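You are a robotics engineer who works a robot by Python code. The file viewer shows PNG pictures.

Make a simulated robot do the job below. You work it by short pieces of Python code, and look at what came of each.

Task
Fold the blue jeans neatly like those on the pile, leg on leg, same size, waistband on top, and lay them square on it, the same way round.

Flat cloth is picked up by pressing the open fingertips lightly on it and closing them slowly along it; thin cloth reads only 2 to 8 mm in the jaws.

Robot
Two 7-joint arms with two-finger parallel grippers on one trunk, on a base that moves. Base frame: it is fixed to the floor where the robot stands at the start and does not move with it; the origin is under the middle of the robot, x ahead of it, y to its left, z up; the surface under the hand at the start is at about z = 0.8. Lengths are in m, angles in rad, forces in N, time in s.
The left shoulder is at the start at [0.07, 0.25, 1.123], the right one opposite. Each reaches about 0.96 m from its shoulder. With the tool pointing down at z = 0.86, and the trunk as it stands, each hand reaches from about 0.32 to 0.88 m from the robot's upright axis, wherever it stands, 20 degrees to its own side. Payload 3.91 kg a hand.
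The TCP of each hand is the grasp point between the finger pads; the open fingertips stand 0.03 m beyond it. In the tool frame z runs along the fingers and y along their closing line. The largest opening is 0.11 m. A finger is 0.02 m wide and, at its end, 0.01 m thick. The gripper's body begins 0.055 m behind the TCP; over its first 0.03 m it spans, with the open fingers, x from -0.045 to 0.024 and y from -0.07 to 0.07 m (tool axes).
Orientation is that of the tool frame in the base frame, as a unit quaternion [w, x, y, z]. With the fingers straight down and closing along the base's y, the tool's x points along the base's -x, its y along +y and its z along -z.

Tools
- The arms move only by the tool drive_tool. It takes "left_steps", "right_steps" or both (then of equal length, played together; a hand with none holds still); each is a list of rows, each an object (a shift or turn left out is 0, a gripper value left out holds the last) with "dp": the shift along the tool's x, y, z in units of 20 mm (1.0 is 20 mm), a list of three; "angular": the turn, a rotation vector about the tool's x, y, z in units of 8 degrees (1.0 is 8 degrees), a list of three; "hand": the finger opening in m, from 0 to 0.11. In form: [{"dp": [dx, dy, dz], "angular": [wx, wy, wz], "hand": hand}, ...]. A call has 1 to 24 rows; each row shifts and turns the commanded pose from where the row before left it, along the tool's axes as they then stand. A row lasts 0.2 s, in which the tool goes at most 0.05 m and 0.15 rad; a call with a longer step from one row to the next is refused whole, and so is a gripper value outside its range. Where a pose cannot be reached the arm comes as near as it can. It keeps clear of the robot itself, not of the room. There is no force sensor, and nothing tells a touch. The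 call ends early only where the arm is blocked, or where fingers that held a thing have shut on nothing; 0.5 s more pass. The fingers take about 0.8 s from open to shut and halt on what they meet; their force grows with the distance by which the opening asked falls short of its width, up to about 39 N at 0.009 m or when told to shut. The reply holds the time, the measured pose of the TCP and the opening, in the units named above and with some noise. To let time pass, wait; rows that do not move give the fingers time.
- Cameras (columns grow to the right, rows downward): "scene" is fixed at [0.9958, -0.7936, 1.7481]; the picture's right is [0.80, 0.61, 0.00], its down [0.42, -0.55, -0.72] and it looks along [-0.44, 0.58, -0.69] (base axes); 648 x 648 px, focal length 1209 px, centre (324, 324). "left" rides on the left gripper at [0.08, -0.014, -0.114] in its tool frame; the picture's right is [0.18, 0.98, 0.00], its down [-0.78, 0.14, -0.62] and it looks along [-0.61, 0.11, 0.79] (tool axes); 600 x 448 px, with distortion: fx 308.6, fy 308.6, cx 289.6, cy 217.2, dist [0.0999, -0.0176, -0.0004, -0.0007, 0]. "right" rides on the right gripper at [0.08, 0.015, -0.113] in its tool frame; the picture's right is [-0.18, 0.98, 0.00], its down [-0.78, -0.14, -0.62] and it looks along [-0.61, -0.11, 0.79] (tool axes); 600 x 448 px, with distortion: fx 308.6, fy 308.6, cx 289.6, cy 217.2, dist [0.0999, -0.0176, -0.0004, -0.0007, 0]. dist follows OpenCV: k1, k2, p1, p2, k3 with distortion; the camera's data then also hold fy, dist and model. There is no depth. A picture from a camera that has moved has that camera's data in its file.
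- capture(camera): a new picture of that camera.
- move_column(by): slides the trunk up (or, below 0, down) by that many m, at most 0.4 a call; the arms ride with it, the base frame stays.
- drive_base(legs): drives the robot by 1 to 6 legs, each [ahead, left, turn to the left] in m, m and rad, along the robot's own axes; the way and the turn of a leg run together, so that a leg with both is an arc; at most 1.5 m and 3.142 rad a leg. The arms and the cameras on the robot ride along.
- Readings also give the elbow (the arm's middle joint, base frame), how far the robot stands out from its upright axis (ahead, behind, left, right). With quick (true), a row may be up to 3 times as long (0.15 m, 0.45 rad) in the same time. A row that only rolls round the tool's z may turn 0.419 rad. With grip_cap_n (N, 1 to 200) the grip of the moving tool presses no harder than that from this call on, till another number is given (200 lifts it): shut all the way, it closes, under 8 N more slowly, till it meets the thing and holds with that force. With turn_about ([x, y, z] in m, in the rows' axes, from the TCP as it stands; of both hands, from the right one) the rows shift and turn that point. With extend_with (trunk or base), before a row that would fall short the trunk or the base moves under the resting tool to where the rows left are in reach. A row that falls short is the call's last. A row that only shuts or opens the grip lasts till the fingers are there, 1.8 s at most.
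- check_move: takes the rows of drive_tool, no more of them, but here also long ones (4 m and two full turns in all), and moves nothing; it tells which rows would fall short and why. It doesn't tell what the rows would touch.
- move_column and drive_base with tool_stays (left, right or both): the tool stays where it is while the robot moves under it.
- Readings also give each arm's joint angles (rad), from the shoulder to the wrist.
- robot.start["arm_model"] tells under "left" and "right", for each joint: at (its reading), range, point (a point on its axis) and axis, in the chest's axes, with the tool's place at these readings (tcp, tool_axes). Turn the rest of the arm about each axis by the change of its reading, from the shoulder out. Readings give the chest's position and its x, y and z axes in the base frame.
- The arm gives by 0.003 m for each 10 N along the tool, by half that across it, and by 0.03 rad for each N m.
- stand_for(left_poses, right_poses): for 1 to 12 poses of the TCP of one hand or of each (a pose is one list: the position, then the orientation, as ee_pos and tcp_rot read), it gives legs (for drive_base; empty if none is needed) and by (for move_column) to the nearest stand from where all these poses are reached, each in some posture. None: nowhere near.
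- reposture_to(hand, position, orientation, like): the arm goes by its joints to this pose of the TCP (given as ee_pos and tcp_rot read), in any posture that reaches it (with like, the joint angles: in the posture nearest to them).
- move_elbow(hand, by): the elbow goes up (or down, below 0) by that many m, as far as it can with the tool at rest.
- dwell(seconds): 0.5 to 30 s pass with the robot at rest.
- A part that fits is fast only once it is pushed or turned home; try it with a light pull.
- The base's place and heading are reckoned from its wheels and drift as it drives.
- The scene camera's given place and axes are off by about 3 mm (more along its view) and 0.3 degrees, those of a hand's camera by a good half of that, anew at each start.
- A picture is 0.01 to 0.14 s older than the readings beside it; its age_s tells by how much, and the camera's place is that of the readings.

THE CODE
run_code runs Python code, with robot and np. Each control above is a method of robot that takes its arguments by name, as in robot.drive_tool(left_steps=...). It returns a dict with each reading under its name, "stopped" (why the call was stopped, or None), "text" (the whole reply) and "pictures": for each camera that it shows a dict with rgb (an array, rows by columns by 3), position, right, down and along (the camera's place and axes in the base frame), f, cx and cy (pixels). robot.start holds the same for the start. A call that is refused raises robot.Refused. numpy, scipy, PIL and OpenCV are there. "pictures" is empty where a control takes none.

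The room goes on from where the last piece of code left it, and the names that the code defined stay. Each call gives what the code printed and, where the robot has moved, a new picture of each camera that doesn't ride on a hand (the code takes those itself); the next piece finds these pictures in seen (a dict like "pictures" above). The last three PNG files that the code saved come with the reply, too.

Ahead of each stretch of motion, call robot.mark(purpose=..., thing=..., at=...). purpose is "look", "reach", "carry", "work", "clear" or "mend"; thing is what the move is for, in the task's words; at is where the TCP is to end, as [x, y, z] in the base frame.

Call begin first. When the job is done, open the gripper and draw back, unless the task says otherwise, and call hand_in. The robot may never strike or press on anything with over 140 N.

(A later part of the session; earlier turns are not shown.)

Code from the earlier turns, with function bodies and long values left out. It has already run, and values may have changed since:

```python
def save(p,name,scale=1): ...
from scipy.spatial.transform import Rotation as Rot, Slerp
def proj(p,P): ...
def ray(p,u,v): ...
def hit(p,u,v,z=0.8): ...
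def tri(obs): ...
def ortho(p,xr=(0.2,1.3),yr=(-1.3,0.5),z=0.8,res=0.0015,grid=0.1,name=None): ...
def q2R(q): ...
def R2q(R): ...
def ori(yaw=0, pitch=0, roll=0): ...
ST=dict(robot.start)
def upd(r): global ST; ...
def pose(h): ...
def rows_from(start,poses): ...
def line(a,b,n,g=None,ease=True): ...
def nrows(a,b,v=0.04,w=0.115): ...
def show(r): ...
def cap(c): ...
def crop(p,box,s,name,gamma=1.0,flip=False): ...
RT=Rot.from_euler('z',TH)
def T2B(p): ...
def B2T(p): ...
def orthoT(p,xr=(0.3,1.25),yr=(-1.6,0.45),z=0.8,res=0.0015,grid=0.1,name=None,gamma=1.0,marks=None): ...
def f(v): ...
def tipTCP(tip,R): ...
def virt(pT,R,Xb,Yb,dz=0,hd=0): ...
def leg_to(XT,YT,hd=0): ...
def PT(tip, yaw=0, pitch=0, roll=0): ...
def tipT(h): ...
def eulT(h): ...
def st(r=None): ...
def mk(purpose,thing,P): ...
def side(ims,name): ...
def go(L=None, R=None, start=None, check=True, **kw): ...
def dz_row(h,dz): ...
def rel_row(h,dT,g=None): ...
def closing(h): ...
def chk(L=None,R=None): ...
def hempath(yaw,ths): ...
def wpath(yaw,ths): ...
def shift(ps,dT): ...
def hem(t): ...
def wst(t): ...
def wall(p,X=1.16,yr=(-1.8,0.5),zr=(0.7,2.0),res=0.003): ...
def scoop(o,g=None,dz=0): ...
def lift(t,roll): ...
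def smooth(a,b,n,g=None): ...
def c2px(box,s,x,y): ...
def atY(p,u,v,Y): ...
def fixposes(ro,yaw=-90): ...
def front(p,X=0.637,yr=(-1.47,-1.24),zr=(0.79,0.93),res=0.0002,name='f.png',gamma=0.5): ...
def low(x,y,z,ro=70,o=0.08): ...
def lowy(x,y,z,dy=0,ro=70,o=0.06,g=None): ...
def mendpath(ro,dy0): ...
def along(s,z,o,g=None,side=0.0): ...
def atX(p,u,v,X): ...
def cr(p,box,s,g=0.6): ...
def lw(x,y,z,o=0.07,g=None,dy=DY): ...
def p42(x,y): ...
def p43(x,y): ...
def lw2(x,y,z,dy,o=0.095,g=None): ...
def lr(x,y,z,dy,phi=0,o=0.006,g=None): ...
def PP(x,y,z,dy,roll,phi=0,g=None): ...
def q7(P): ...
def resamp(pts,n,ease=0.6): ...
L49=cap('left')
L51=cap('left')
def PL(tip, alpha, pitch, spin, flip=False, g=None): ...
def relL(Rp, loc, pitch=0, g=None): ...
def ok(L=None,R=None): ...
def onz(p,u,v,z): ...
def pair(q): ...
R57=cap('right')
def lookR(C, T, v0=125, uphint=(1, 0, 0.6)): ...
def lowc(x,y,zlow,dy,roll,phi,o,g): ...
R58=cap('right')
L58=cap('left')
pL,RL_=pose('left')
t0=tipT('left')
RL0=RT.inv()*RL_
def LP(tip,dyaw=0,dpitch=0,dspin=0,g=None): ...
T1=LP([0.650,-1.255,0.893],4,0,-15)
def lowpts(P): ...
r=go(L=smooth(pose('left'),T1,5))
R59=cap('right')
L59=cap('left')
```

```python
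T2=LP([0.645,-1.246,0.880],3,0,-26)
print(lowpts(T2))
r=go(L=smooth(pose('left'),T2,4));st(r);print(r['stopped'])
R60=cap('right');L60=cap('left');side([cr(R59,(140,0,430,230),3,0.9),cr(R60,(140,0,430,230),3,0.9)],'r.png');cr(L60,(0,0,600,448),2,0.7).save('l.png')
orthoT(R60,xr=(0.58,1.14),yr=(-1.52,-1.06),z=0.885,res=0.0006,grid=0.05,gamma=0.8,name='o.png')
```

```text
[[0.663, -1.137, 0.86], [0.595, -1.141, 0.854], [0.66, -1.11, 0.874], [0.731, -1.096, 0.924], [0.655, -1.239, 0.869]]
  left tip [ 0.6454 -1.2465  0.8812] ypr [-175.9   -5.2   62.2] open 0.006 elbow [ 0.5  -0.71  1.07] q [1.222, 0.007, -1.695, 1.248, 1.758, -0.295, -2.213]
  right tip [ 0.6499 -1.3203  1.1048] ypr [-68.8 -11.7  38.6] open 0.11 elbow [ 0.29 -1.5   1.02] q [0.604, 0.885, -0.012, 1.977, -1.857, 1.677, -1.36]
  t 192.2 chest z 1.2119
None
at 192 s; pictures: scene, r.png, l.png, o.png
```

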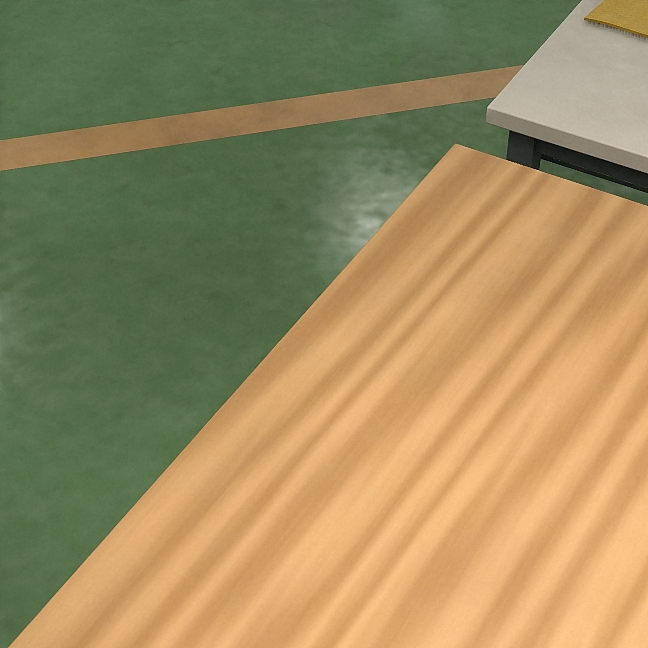

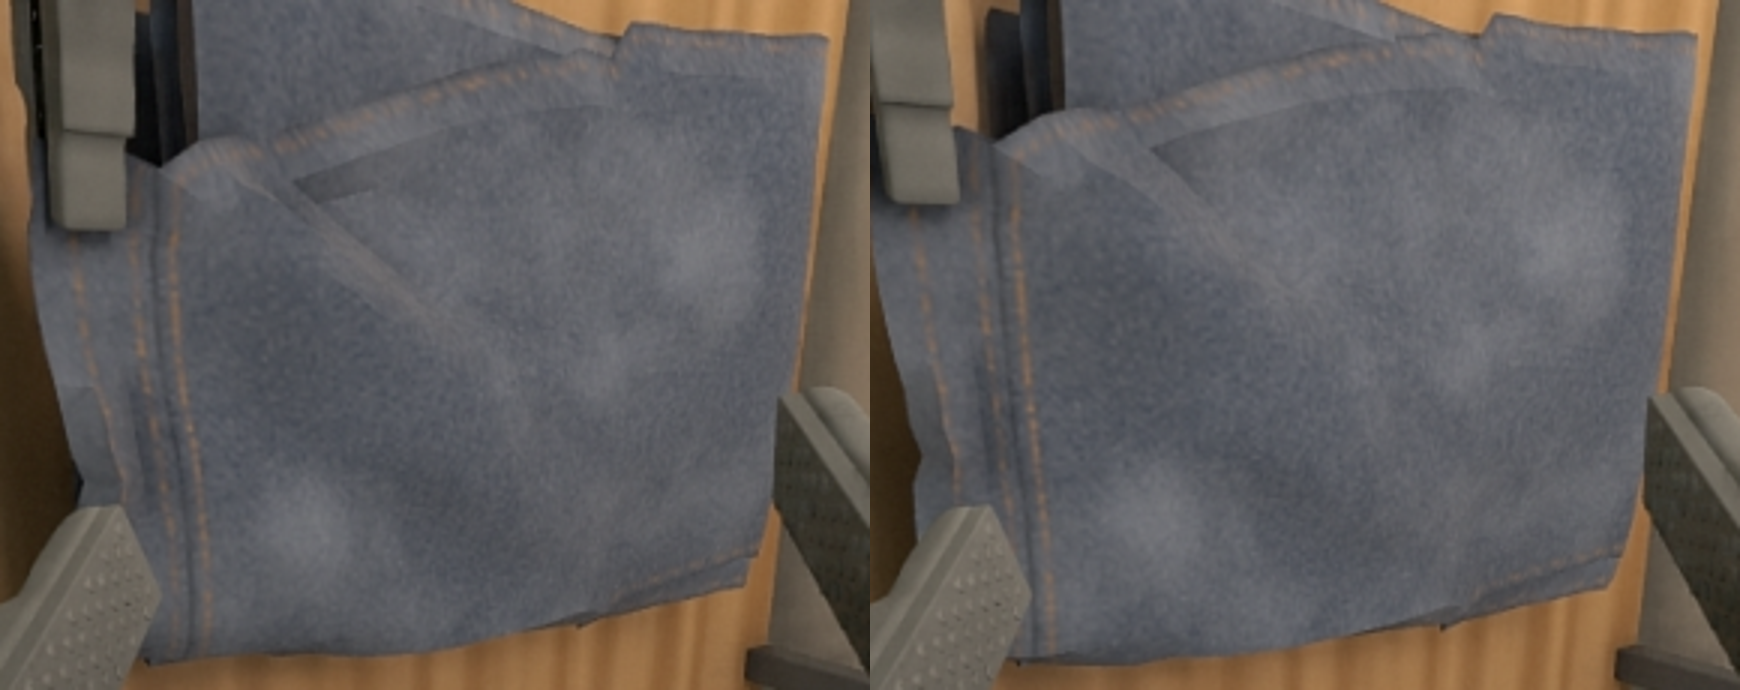

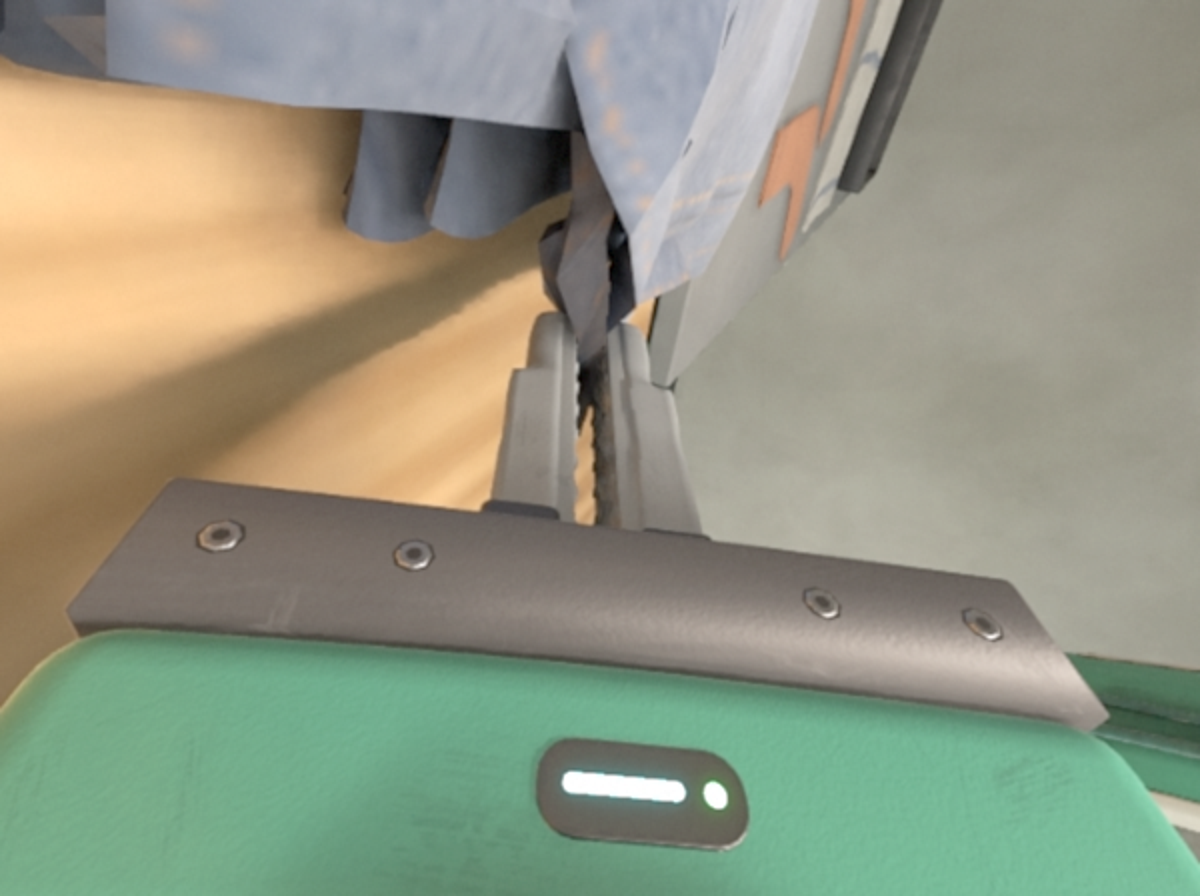

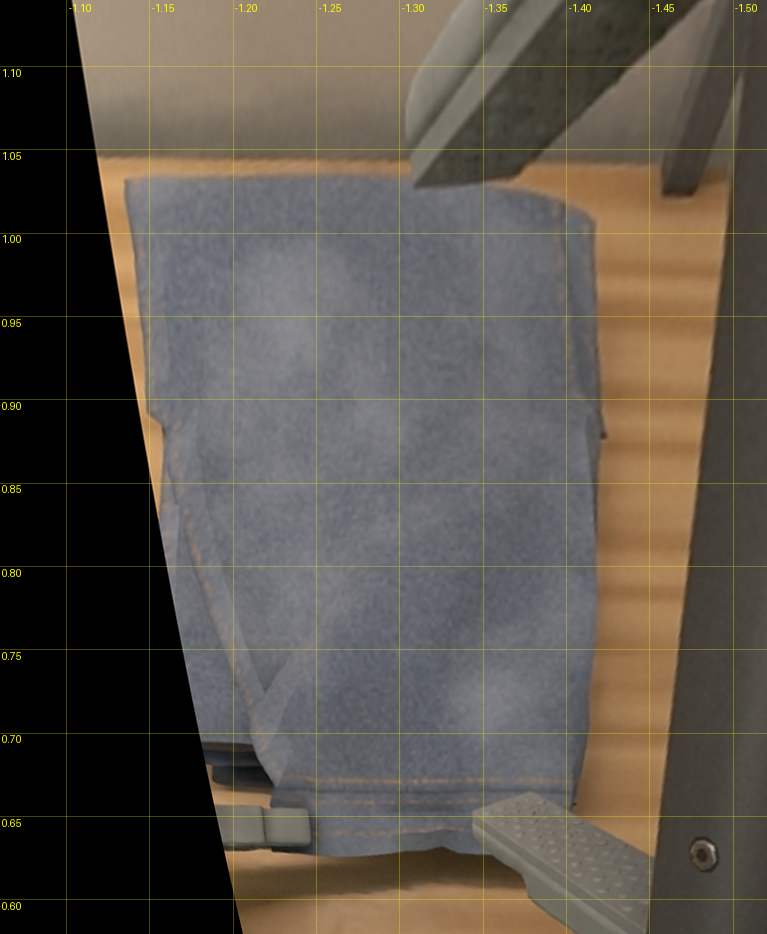

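```python
T3=LP([0.664,-1.247,0.886],4,5,-23)
print(lowpts(T3))
mk('mend','blue jeans (waistband flush with the pile)',T3)
r=go(L=smooth(pose('left'),T3,6));st(r);print(r['stopped'])
R61=cap('right');L61=cap('left');side([cr(R60,(140,0,430,230),3,0.9),cr(R61,(140,0,430,230),3,0.9)],'r.png');cr(L61,(0,0,600,448),2,0.7).save('l.png')
orthoT(R61,xr=(0.58,1.14),yr=(-1.52,-1.06),z=0.885,res=0.0006,grid=0.05,gamma=0.8,name='o.png')
```

```text
[[0.679, -1.136, 0.874], [0.61, -1.142, 0.872], [0.676, -1.111, 0.89], [0.75, -1.099, 0.938], [0.674, -1.239, 0.875]]
  left tip [ 0.6631 -1.2468  0.8846] ypr [-175.2   -1.9   57.5] open 0.006 elbow [ 0.51 -0.72  1.09] q [1.26, -0.03, -1.684, 1.175, 1.791, -0.405, -2.169]
  right tip [ 0.6499 -1.3201  1.1048] ypr [-68.8 -11.7  38.6] open 0.11 elbow [ 0.29 -1.5   1.02] q [0.604, 0.885, -0.012, 1.977, -1.857, 1.677, -1.36]
  t 194.6 chest z 1.2118
None
at 195 s; pictures: scene, r.png, l.png, o.png
```

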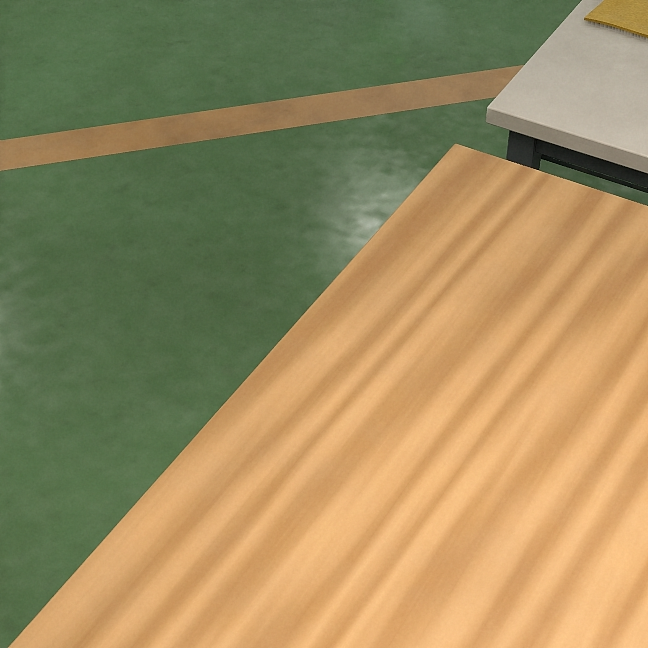

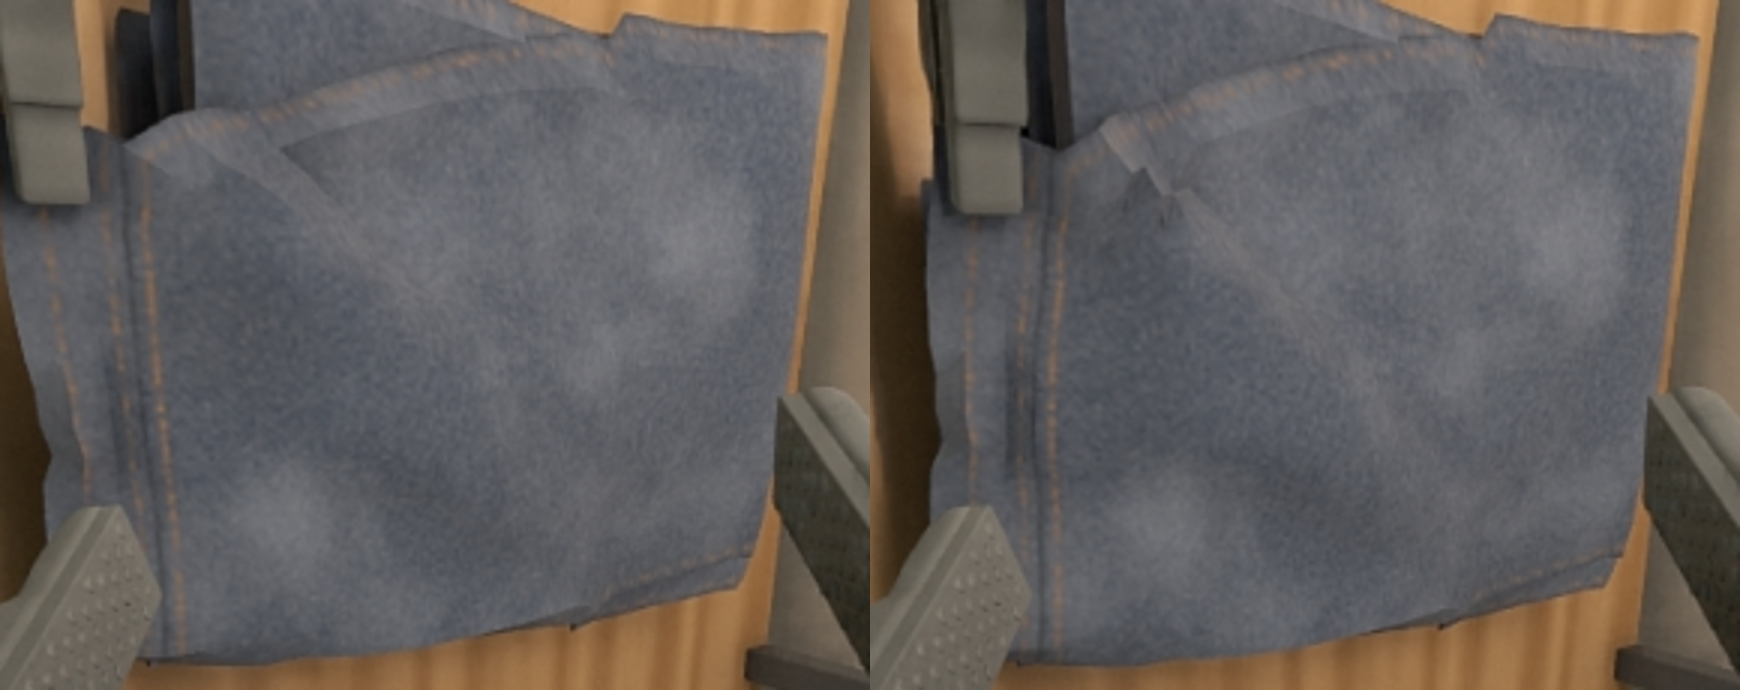

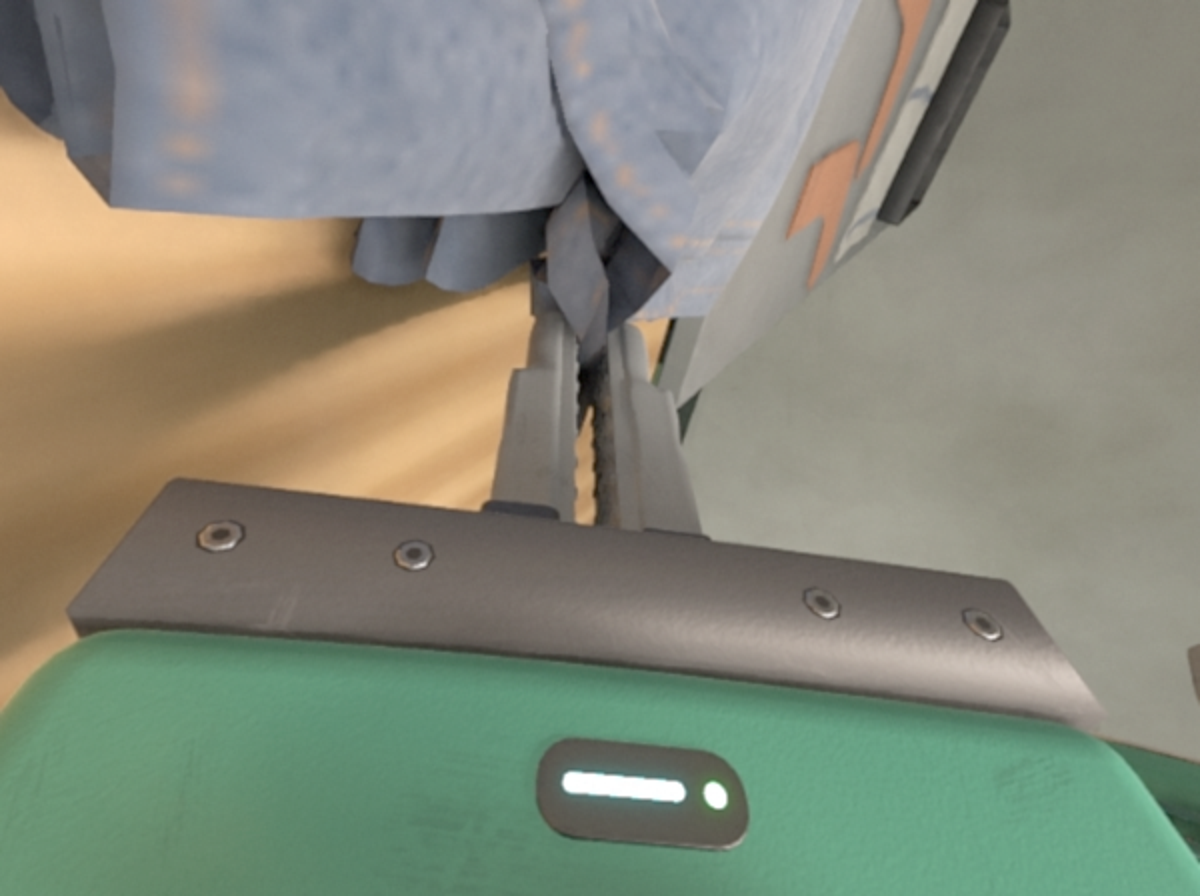

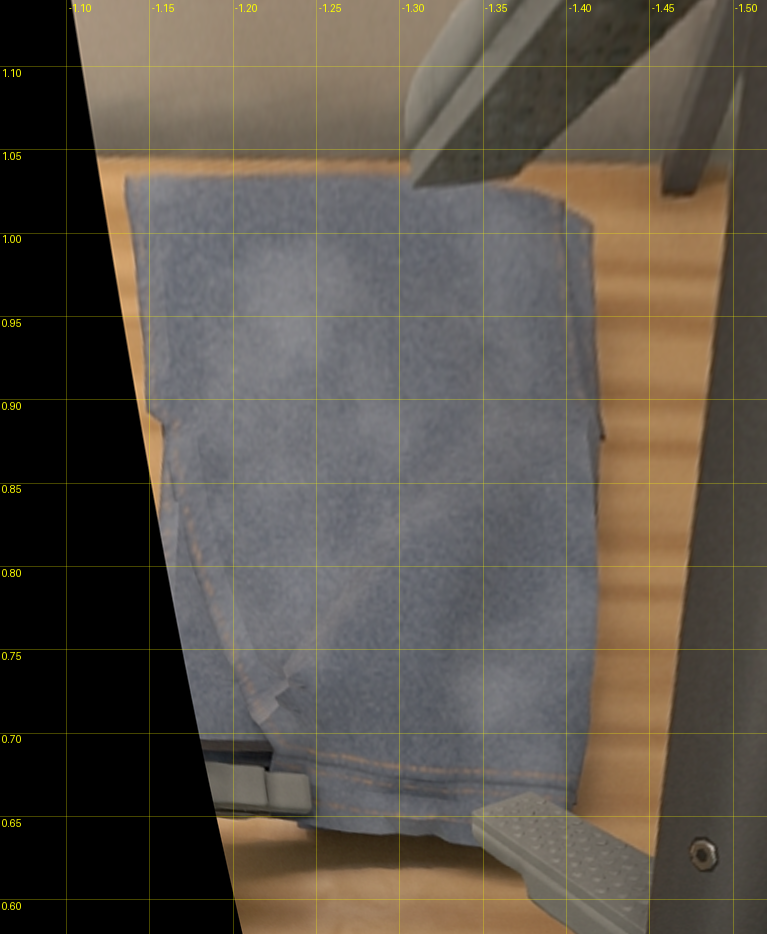

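```python
for nm,obs in [('top pair wb corner',[(R57,238,141),(L59,385,203),(L60,431,220),(L61,427,277),(L49,579,144)]),('low pair wb corner',[(R57,131,169),(L59,294,182),(L60,346,225),(L61,354,270),(L49,570,116)])]:
    X,e=tri([(p,u/2,v/2) for p,u,v in obs]);print(nm,B2T(X).round(3),np.round(e,4))
side([cr(L49,(520,30,600,110),9,0.6),cr(L51,(420,20,500,100),9,0.6)],'c.png')
cr(R61,(140,0,440,230),4,0.6).save('d.png')
```

```text
top pair wb corner [ 0.669 -1.233  0.846] [0.0019 0.0009 0.0015 0.0006 0.0041]
low pair wb corner [ 0.661 -1.233  0.82 ] [0.0021 0.0016 0.0019 0.0009 0.0053]
at 195 s; pictures: c.png, d.png
```

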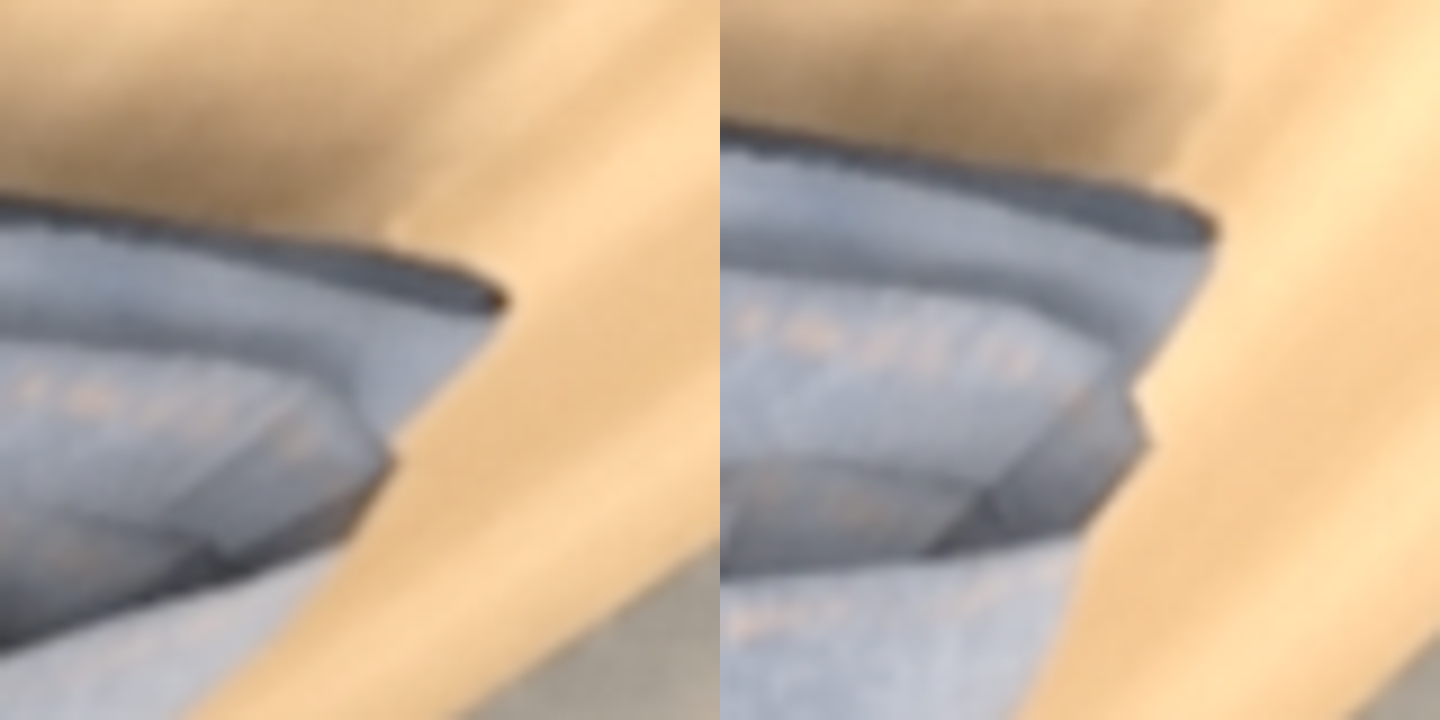

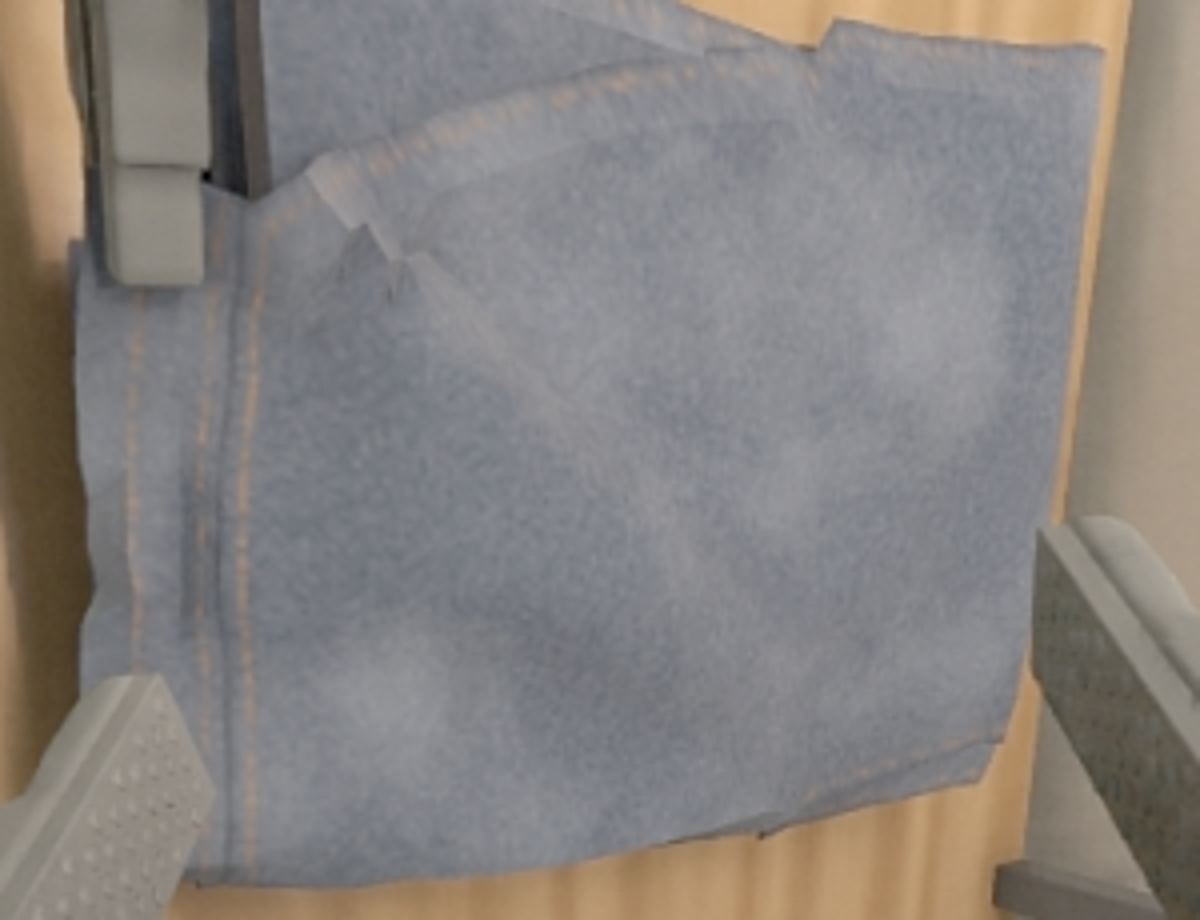

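```python
def lookL(C,T,v0=125,uphint=(0,-0.5,1)):
    p=L61;pL,RL_=pose('left')
    cam_loc=RL_.inv().apply(np.array(p['position'])-pL)
    d_loc=RL_.inv().apply(ray(p,289.6,v0));d_loc/=np.linalg.norm(d_loc);r_loc=RL_.inv().apply(p['right'])
    d=np.array(T,float)-C;d/=np.linalg.norm(d);u=np.array(uphint,float);u-=d*(u@d);u/=np.linalg.norm(u)
    R,_=Rot.align_vectors([d,u],[d_loc,r_loc],weights=[100,1])
    return (T2B(np.array(C,float)-R.apply(cam_loc)),RT*R,None)
VL=lookL(np.array([0.72,-0.84,1.13]),[0.80,-1.27,0.87],130)
print(B2T(VL[0]+0.03*VL[1].apply([0,0,1])).round(3),RT.inv().apply(VL[1].apply([0,0,1])).round(2),np.degrees((pose('left')[1].inv()*VL[1]).magnitude()))
a=LP([0.654,-1.246,0.882],4,4,-24)
seq=smooth(pose('left'),a,2)+[a[:2]+(0.028,)]+[LP(t,dy,dp,-24,g) for t,dy,dp,g in [([0.652,-1.236,0.884],4,4,0.03),([0.649,-1.219,0.888],5,4,0.03),([0.645,-1.197,0.899],7,4,0.035),([0.641,-1.172,0.922],10,4,0.05)]]
seq+=line(seq[-1][:2],VL,7,0.11)
print(ok(L=seq))
rows=rows_from(pose('left'),seq);print(max(np.linalg.norm(r['dp'])*0.02 for r in rows),max(np.linalg.norm(r['angular'])*np.radians(8) for r in rows))
mk('clear','blue jeans',VL)
r=go(L=seq)
if r:
    st(r);print(r['stopped'])
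    R62=cap('right');L62=cap('left');cr(R62,(0,0,600,448),2,0.8).save('r.png');cr(L62,(0,0,600,448),2,0.8).save('l.png')
    side([orthoT(R62,xr=(0.58,1.14),yr=(-1.52,-1.06),z=0.885,res=0.0006,grid=0.05,gamma=0.8),orthoT(L62,xr=(0.58,1.14),yr=(-1.52,-1.06),z=0.885,res=0.0006,grid=0.05,gamma=0.8)],'o.png')
```

```text
[ 0.726 -0.981  1.045] [ 0.52 -0.73 -0.45] 28.082947244926924
ok
0.0411673238146472 0.07312688824034946
  left tip [ 0.7257 -0.9811  1.0459] ypr [-157.3  -24.    60.5] open 0.11 elbow [ 0.47 -0.48  1.19] q [1.52, 0.609, -1.676, 1.836, 0.857, -0.44, -1.325]
  right tip [ 0.6501 -1.3203  1.1046] ypr [-68.8 -11.7  38.6] open 0.11 elbow [ 0.29 -1.5   1.01] q [0.602, 0.885, -0.01, 1.976, -1.855, 1.677, -1.361]
  t 198.2 chest z 1.2115
None
at 198 s; pictures: scene, r.png, l.png, o.png
```

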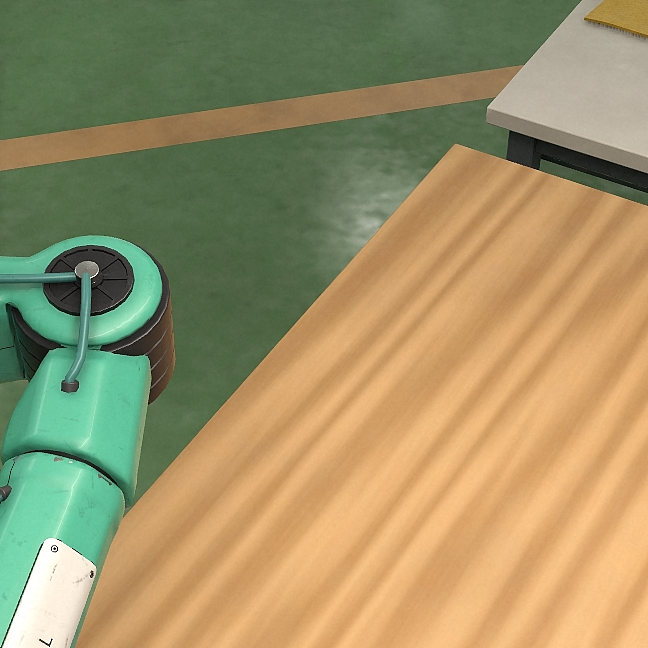

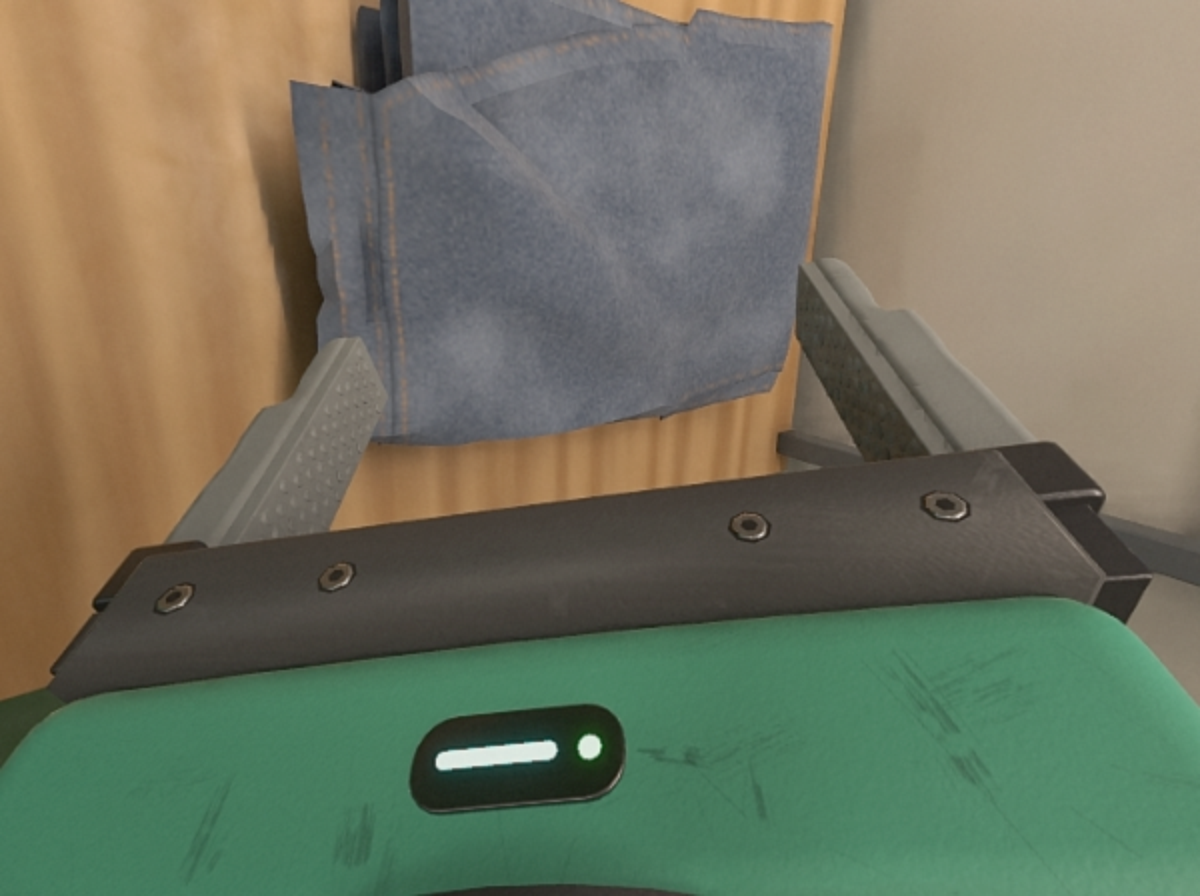

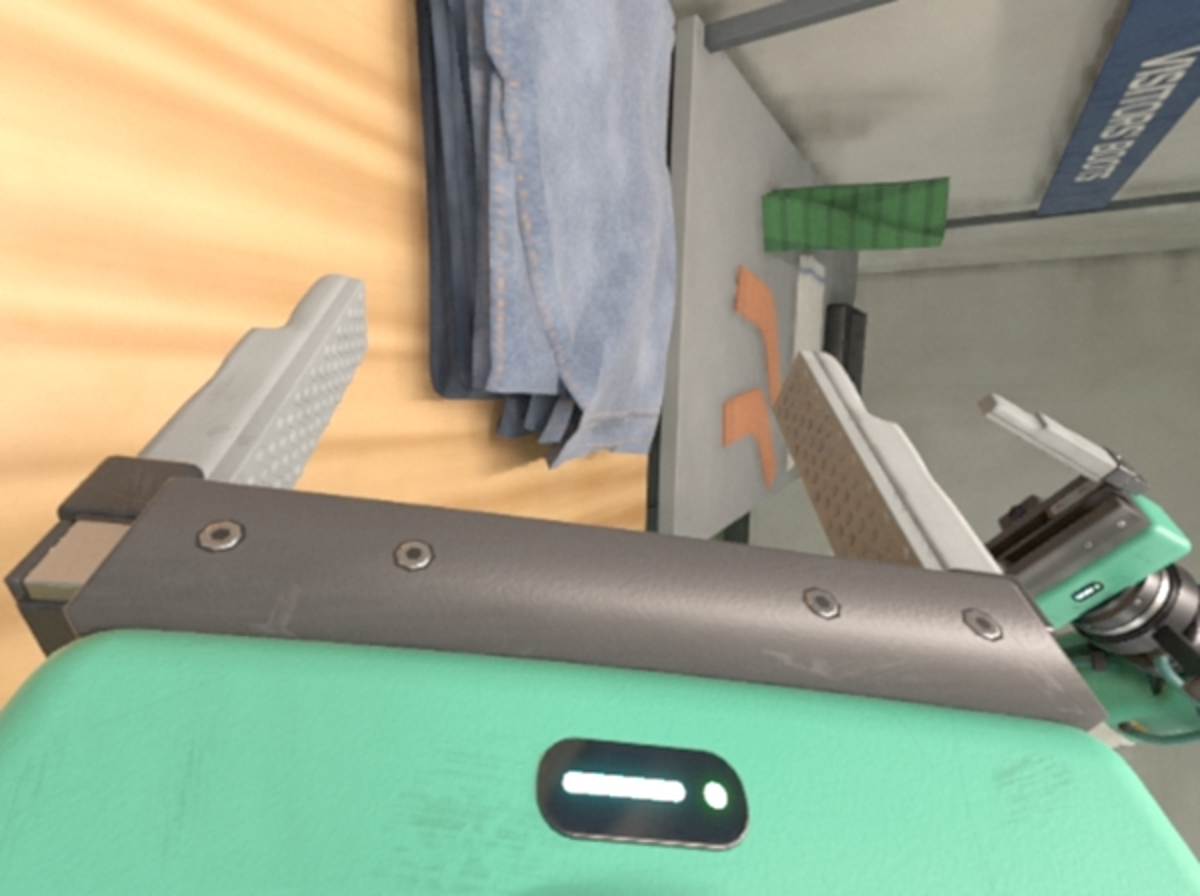

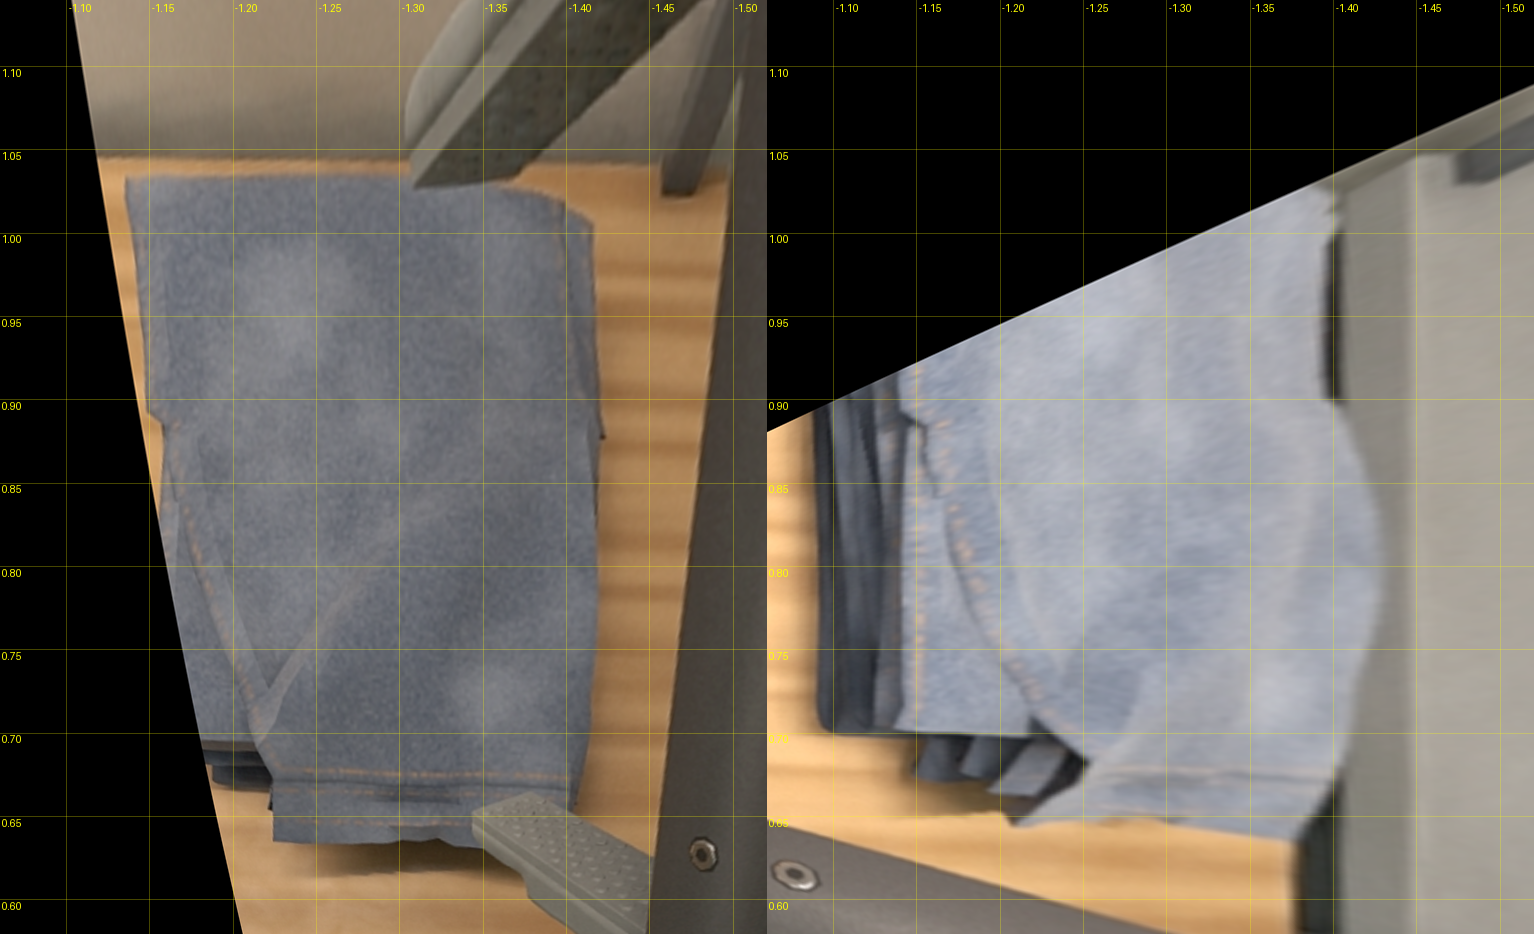

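```python
for nm,a,b in [('wb left corner, top',(290,81),(551,469)),('wb left corner, under',(331,82),(539,442)),('crotch notch',(699,9),(487,55))]:
    X,e=tri([(R62,a[0]/2,a[1]/2),(L62,b[0]/2,b[1]/2)]);print(nm,B2T(X).round(3),np.round(e,4))
for nm,P in [('pile top wb corner',[0.669,-1.233,0.846]),('pile low wb corner',[0.661,-1.233,0.82])]:
    print(nm,np.round(np.ravel(proj(L62,T2B(P)))[:2]*2))
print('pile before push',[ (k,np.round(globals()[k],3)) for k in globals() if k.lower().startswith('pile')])
im=cr(L62,(190,0,360,250),5,0.7).rotate(90,expand=True);im.save('c.png')
cr(R62,(130,0,430,240),4,0.9).save('d.png')
print(ST['left_opening'],ST['right_opening'])
```

```text
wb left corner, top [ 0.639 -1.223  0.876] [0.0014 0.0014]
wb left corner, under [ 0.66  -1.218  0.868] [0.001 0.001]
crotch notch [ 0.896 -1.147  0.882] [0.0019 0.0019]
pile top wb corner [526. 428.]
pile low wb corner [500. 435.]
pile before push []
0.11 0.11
at 198 s; pictures: c.png, d.png
```

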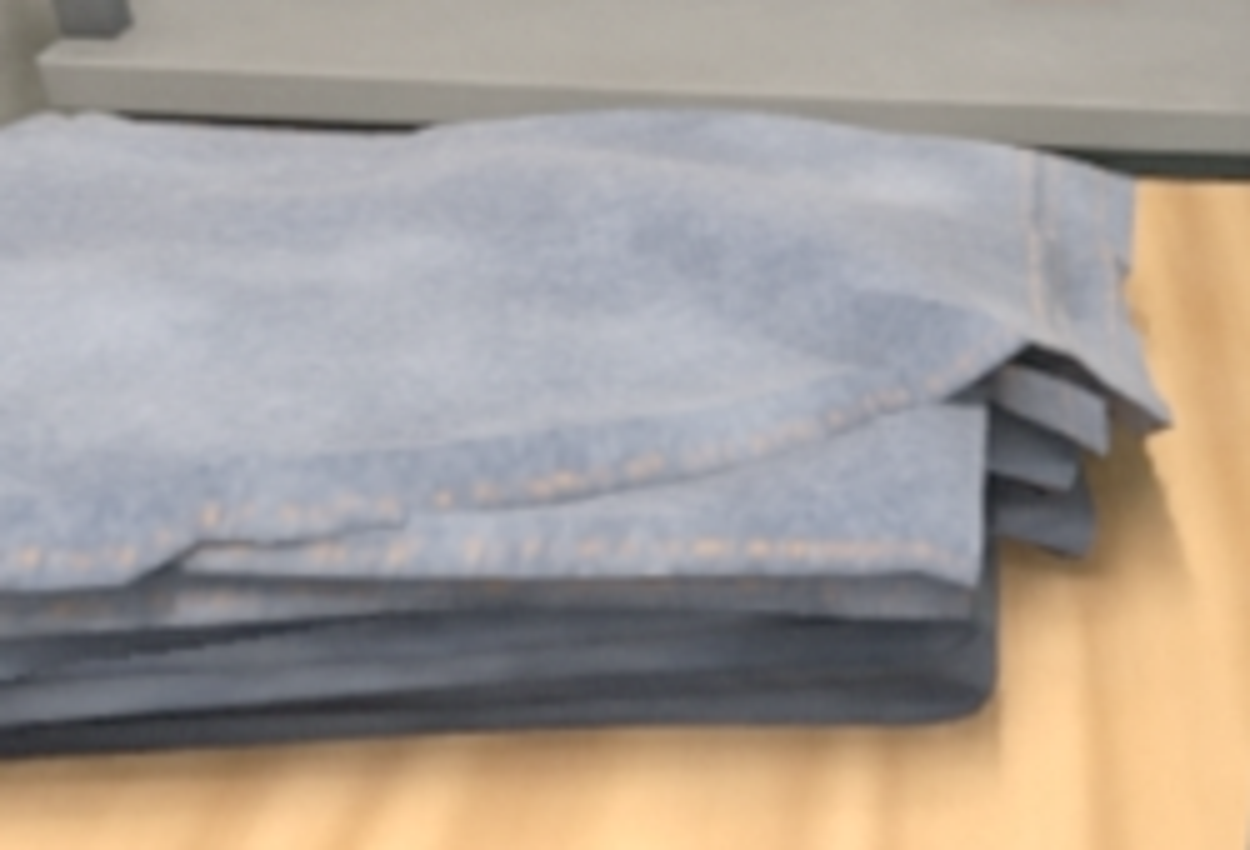

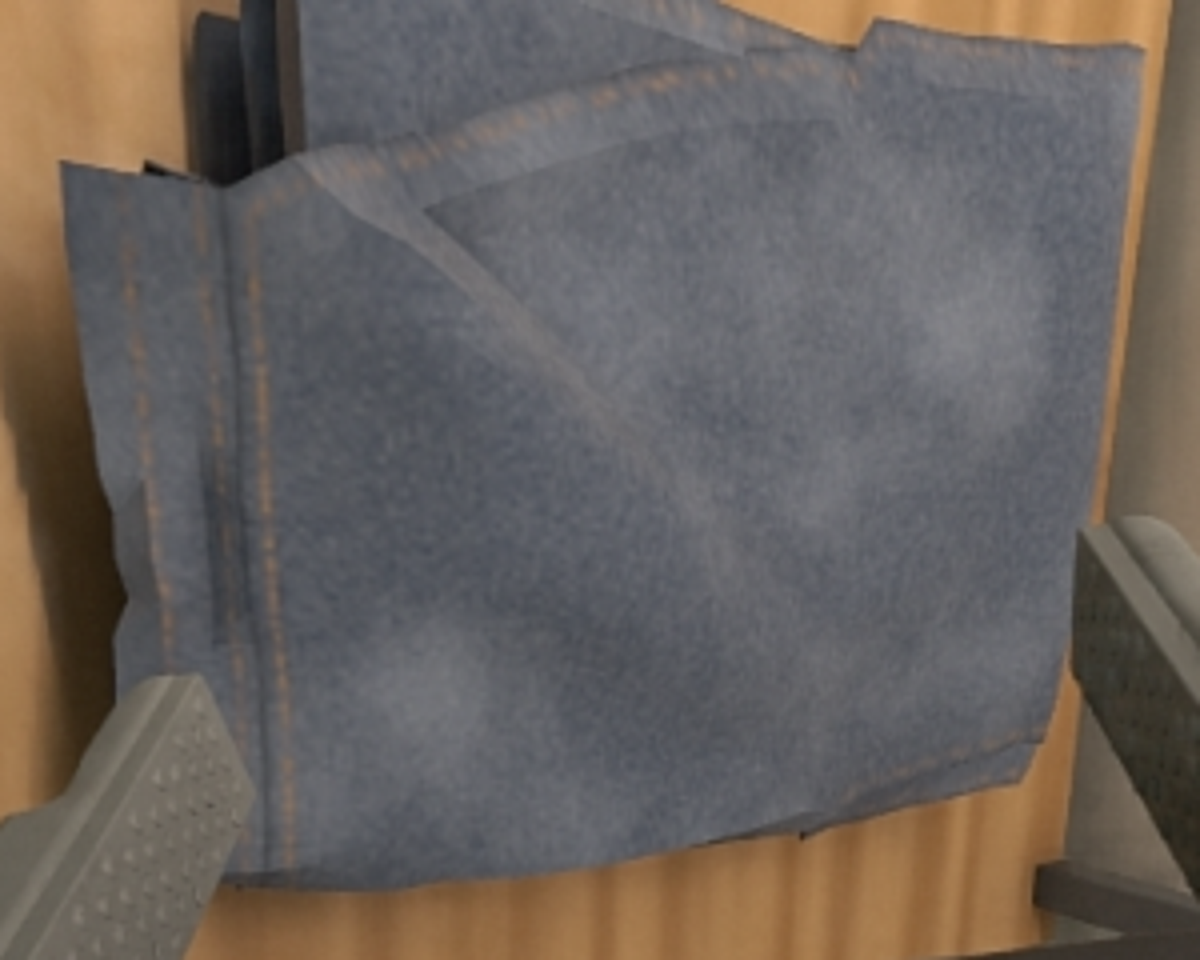

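Request:
hand_in()

```text
Handed in.
```

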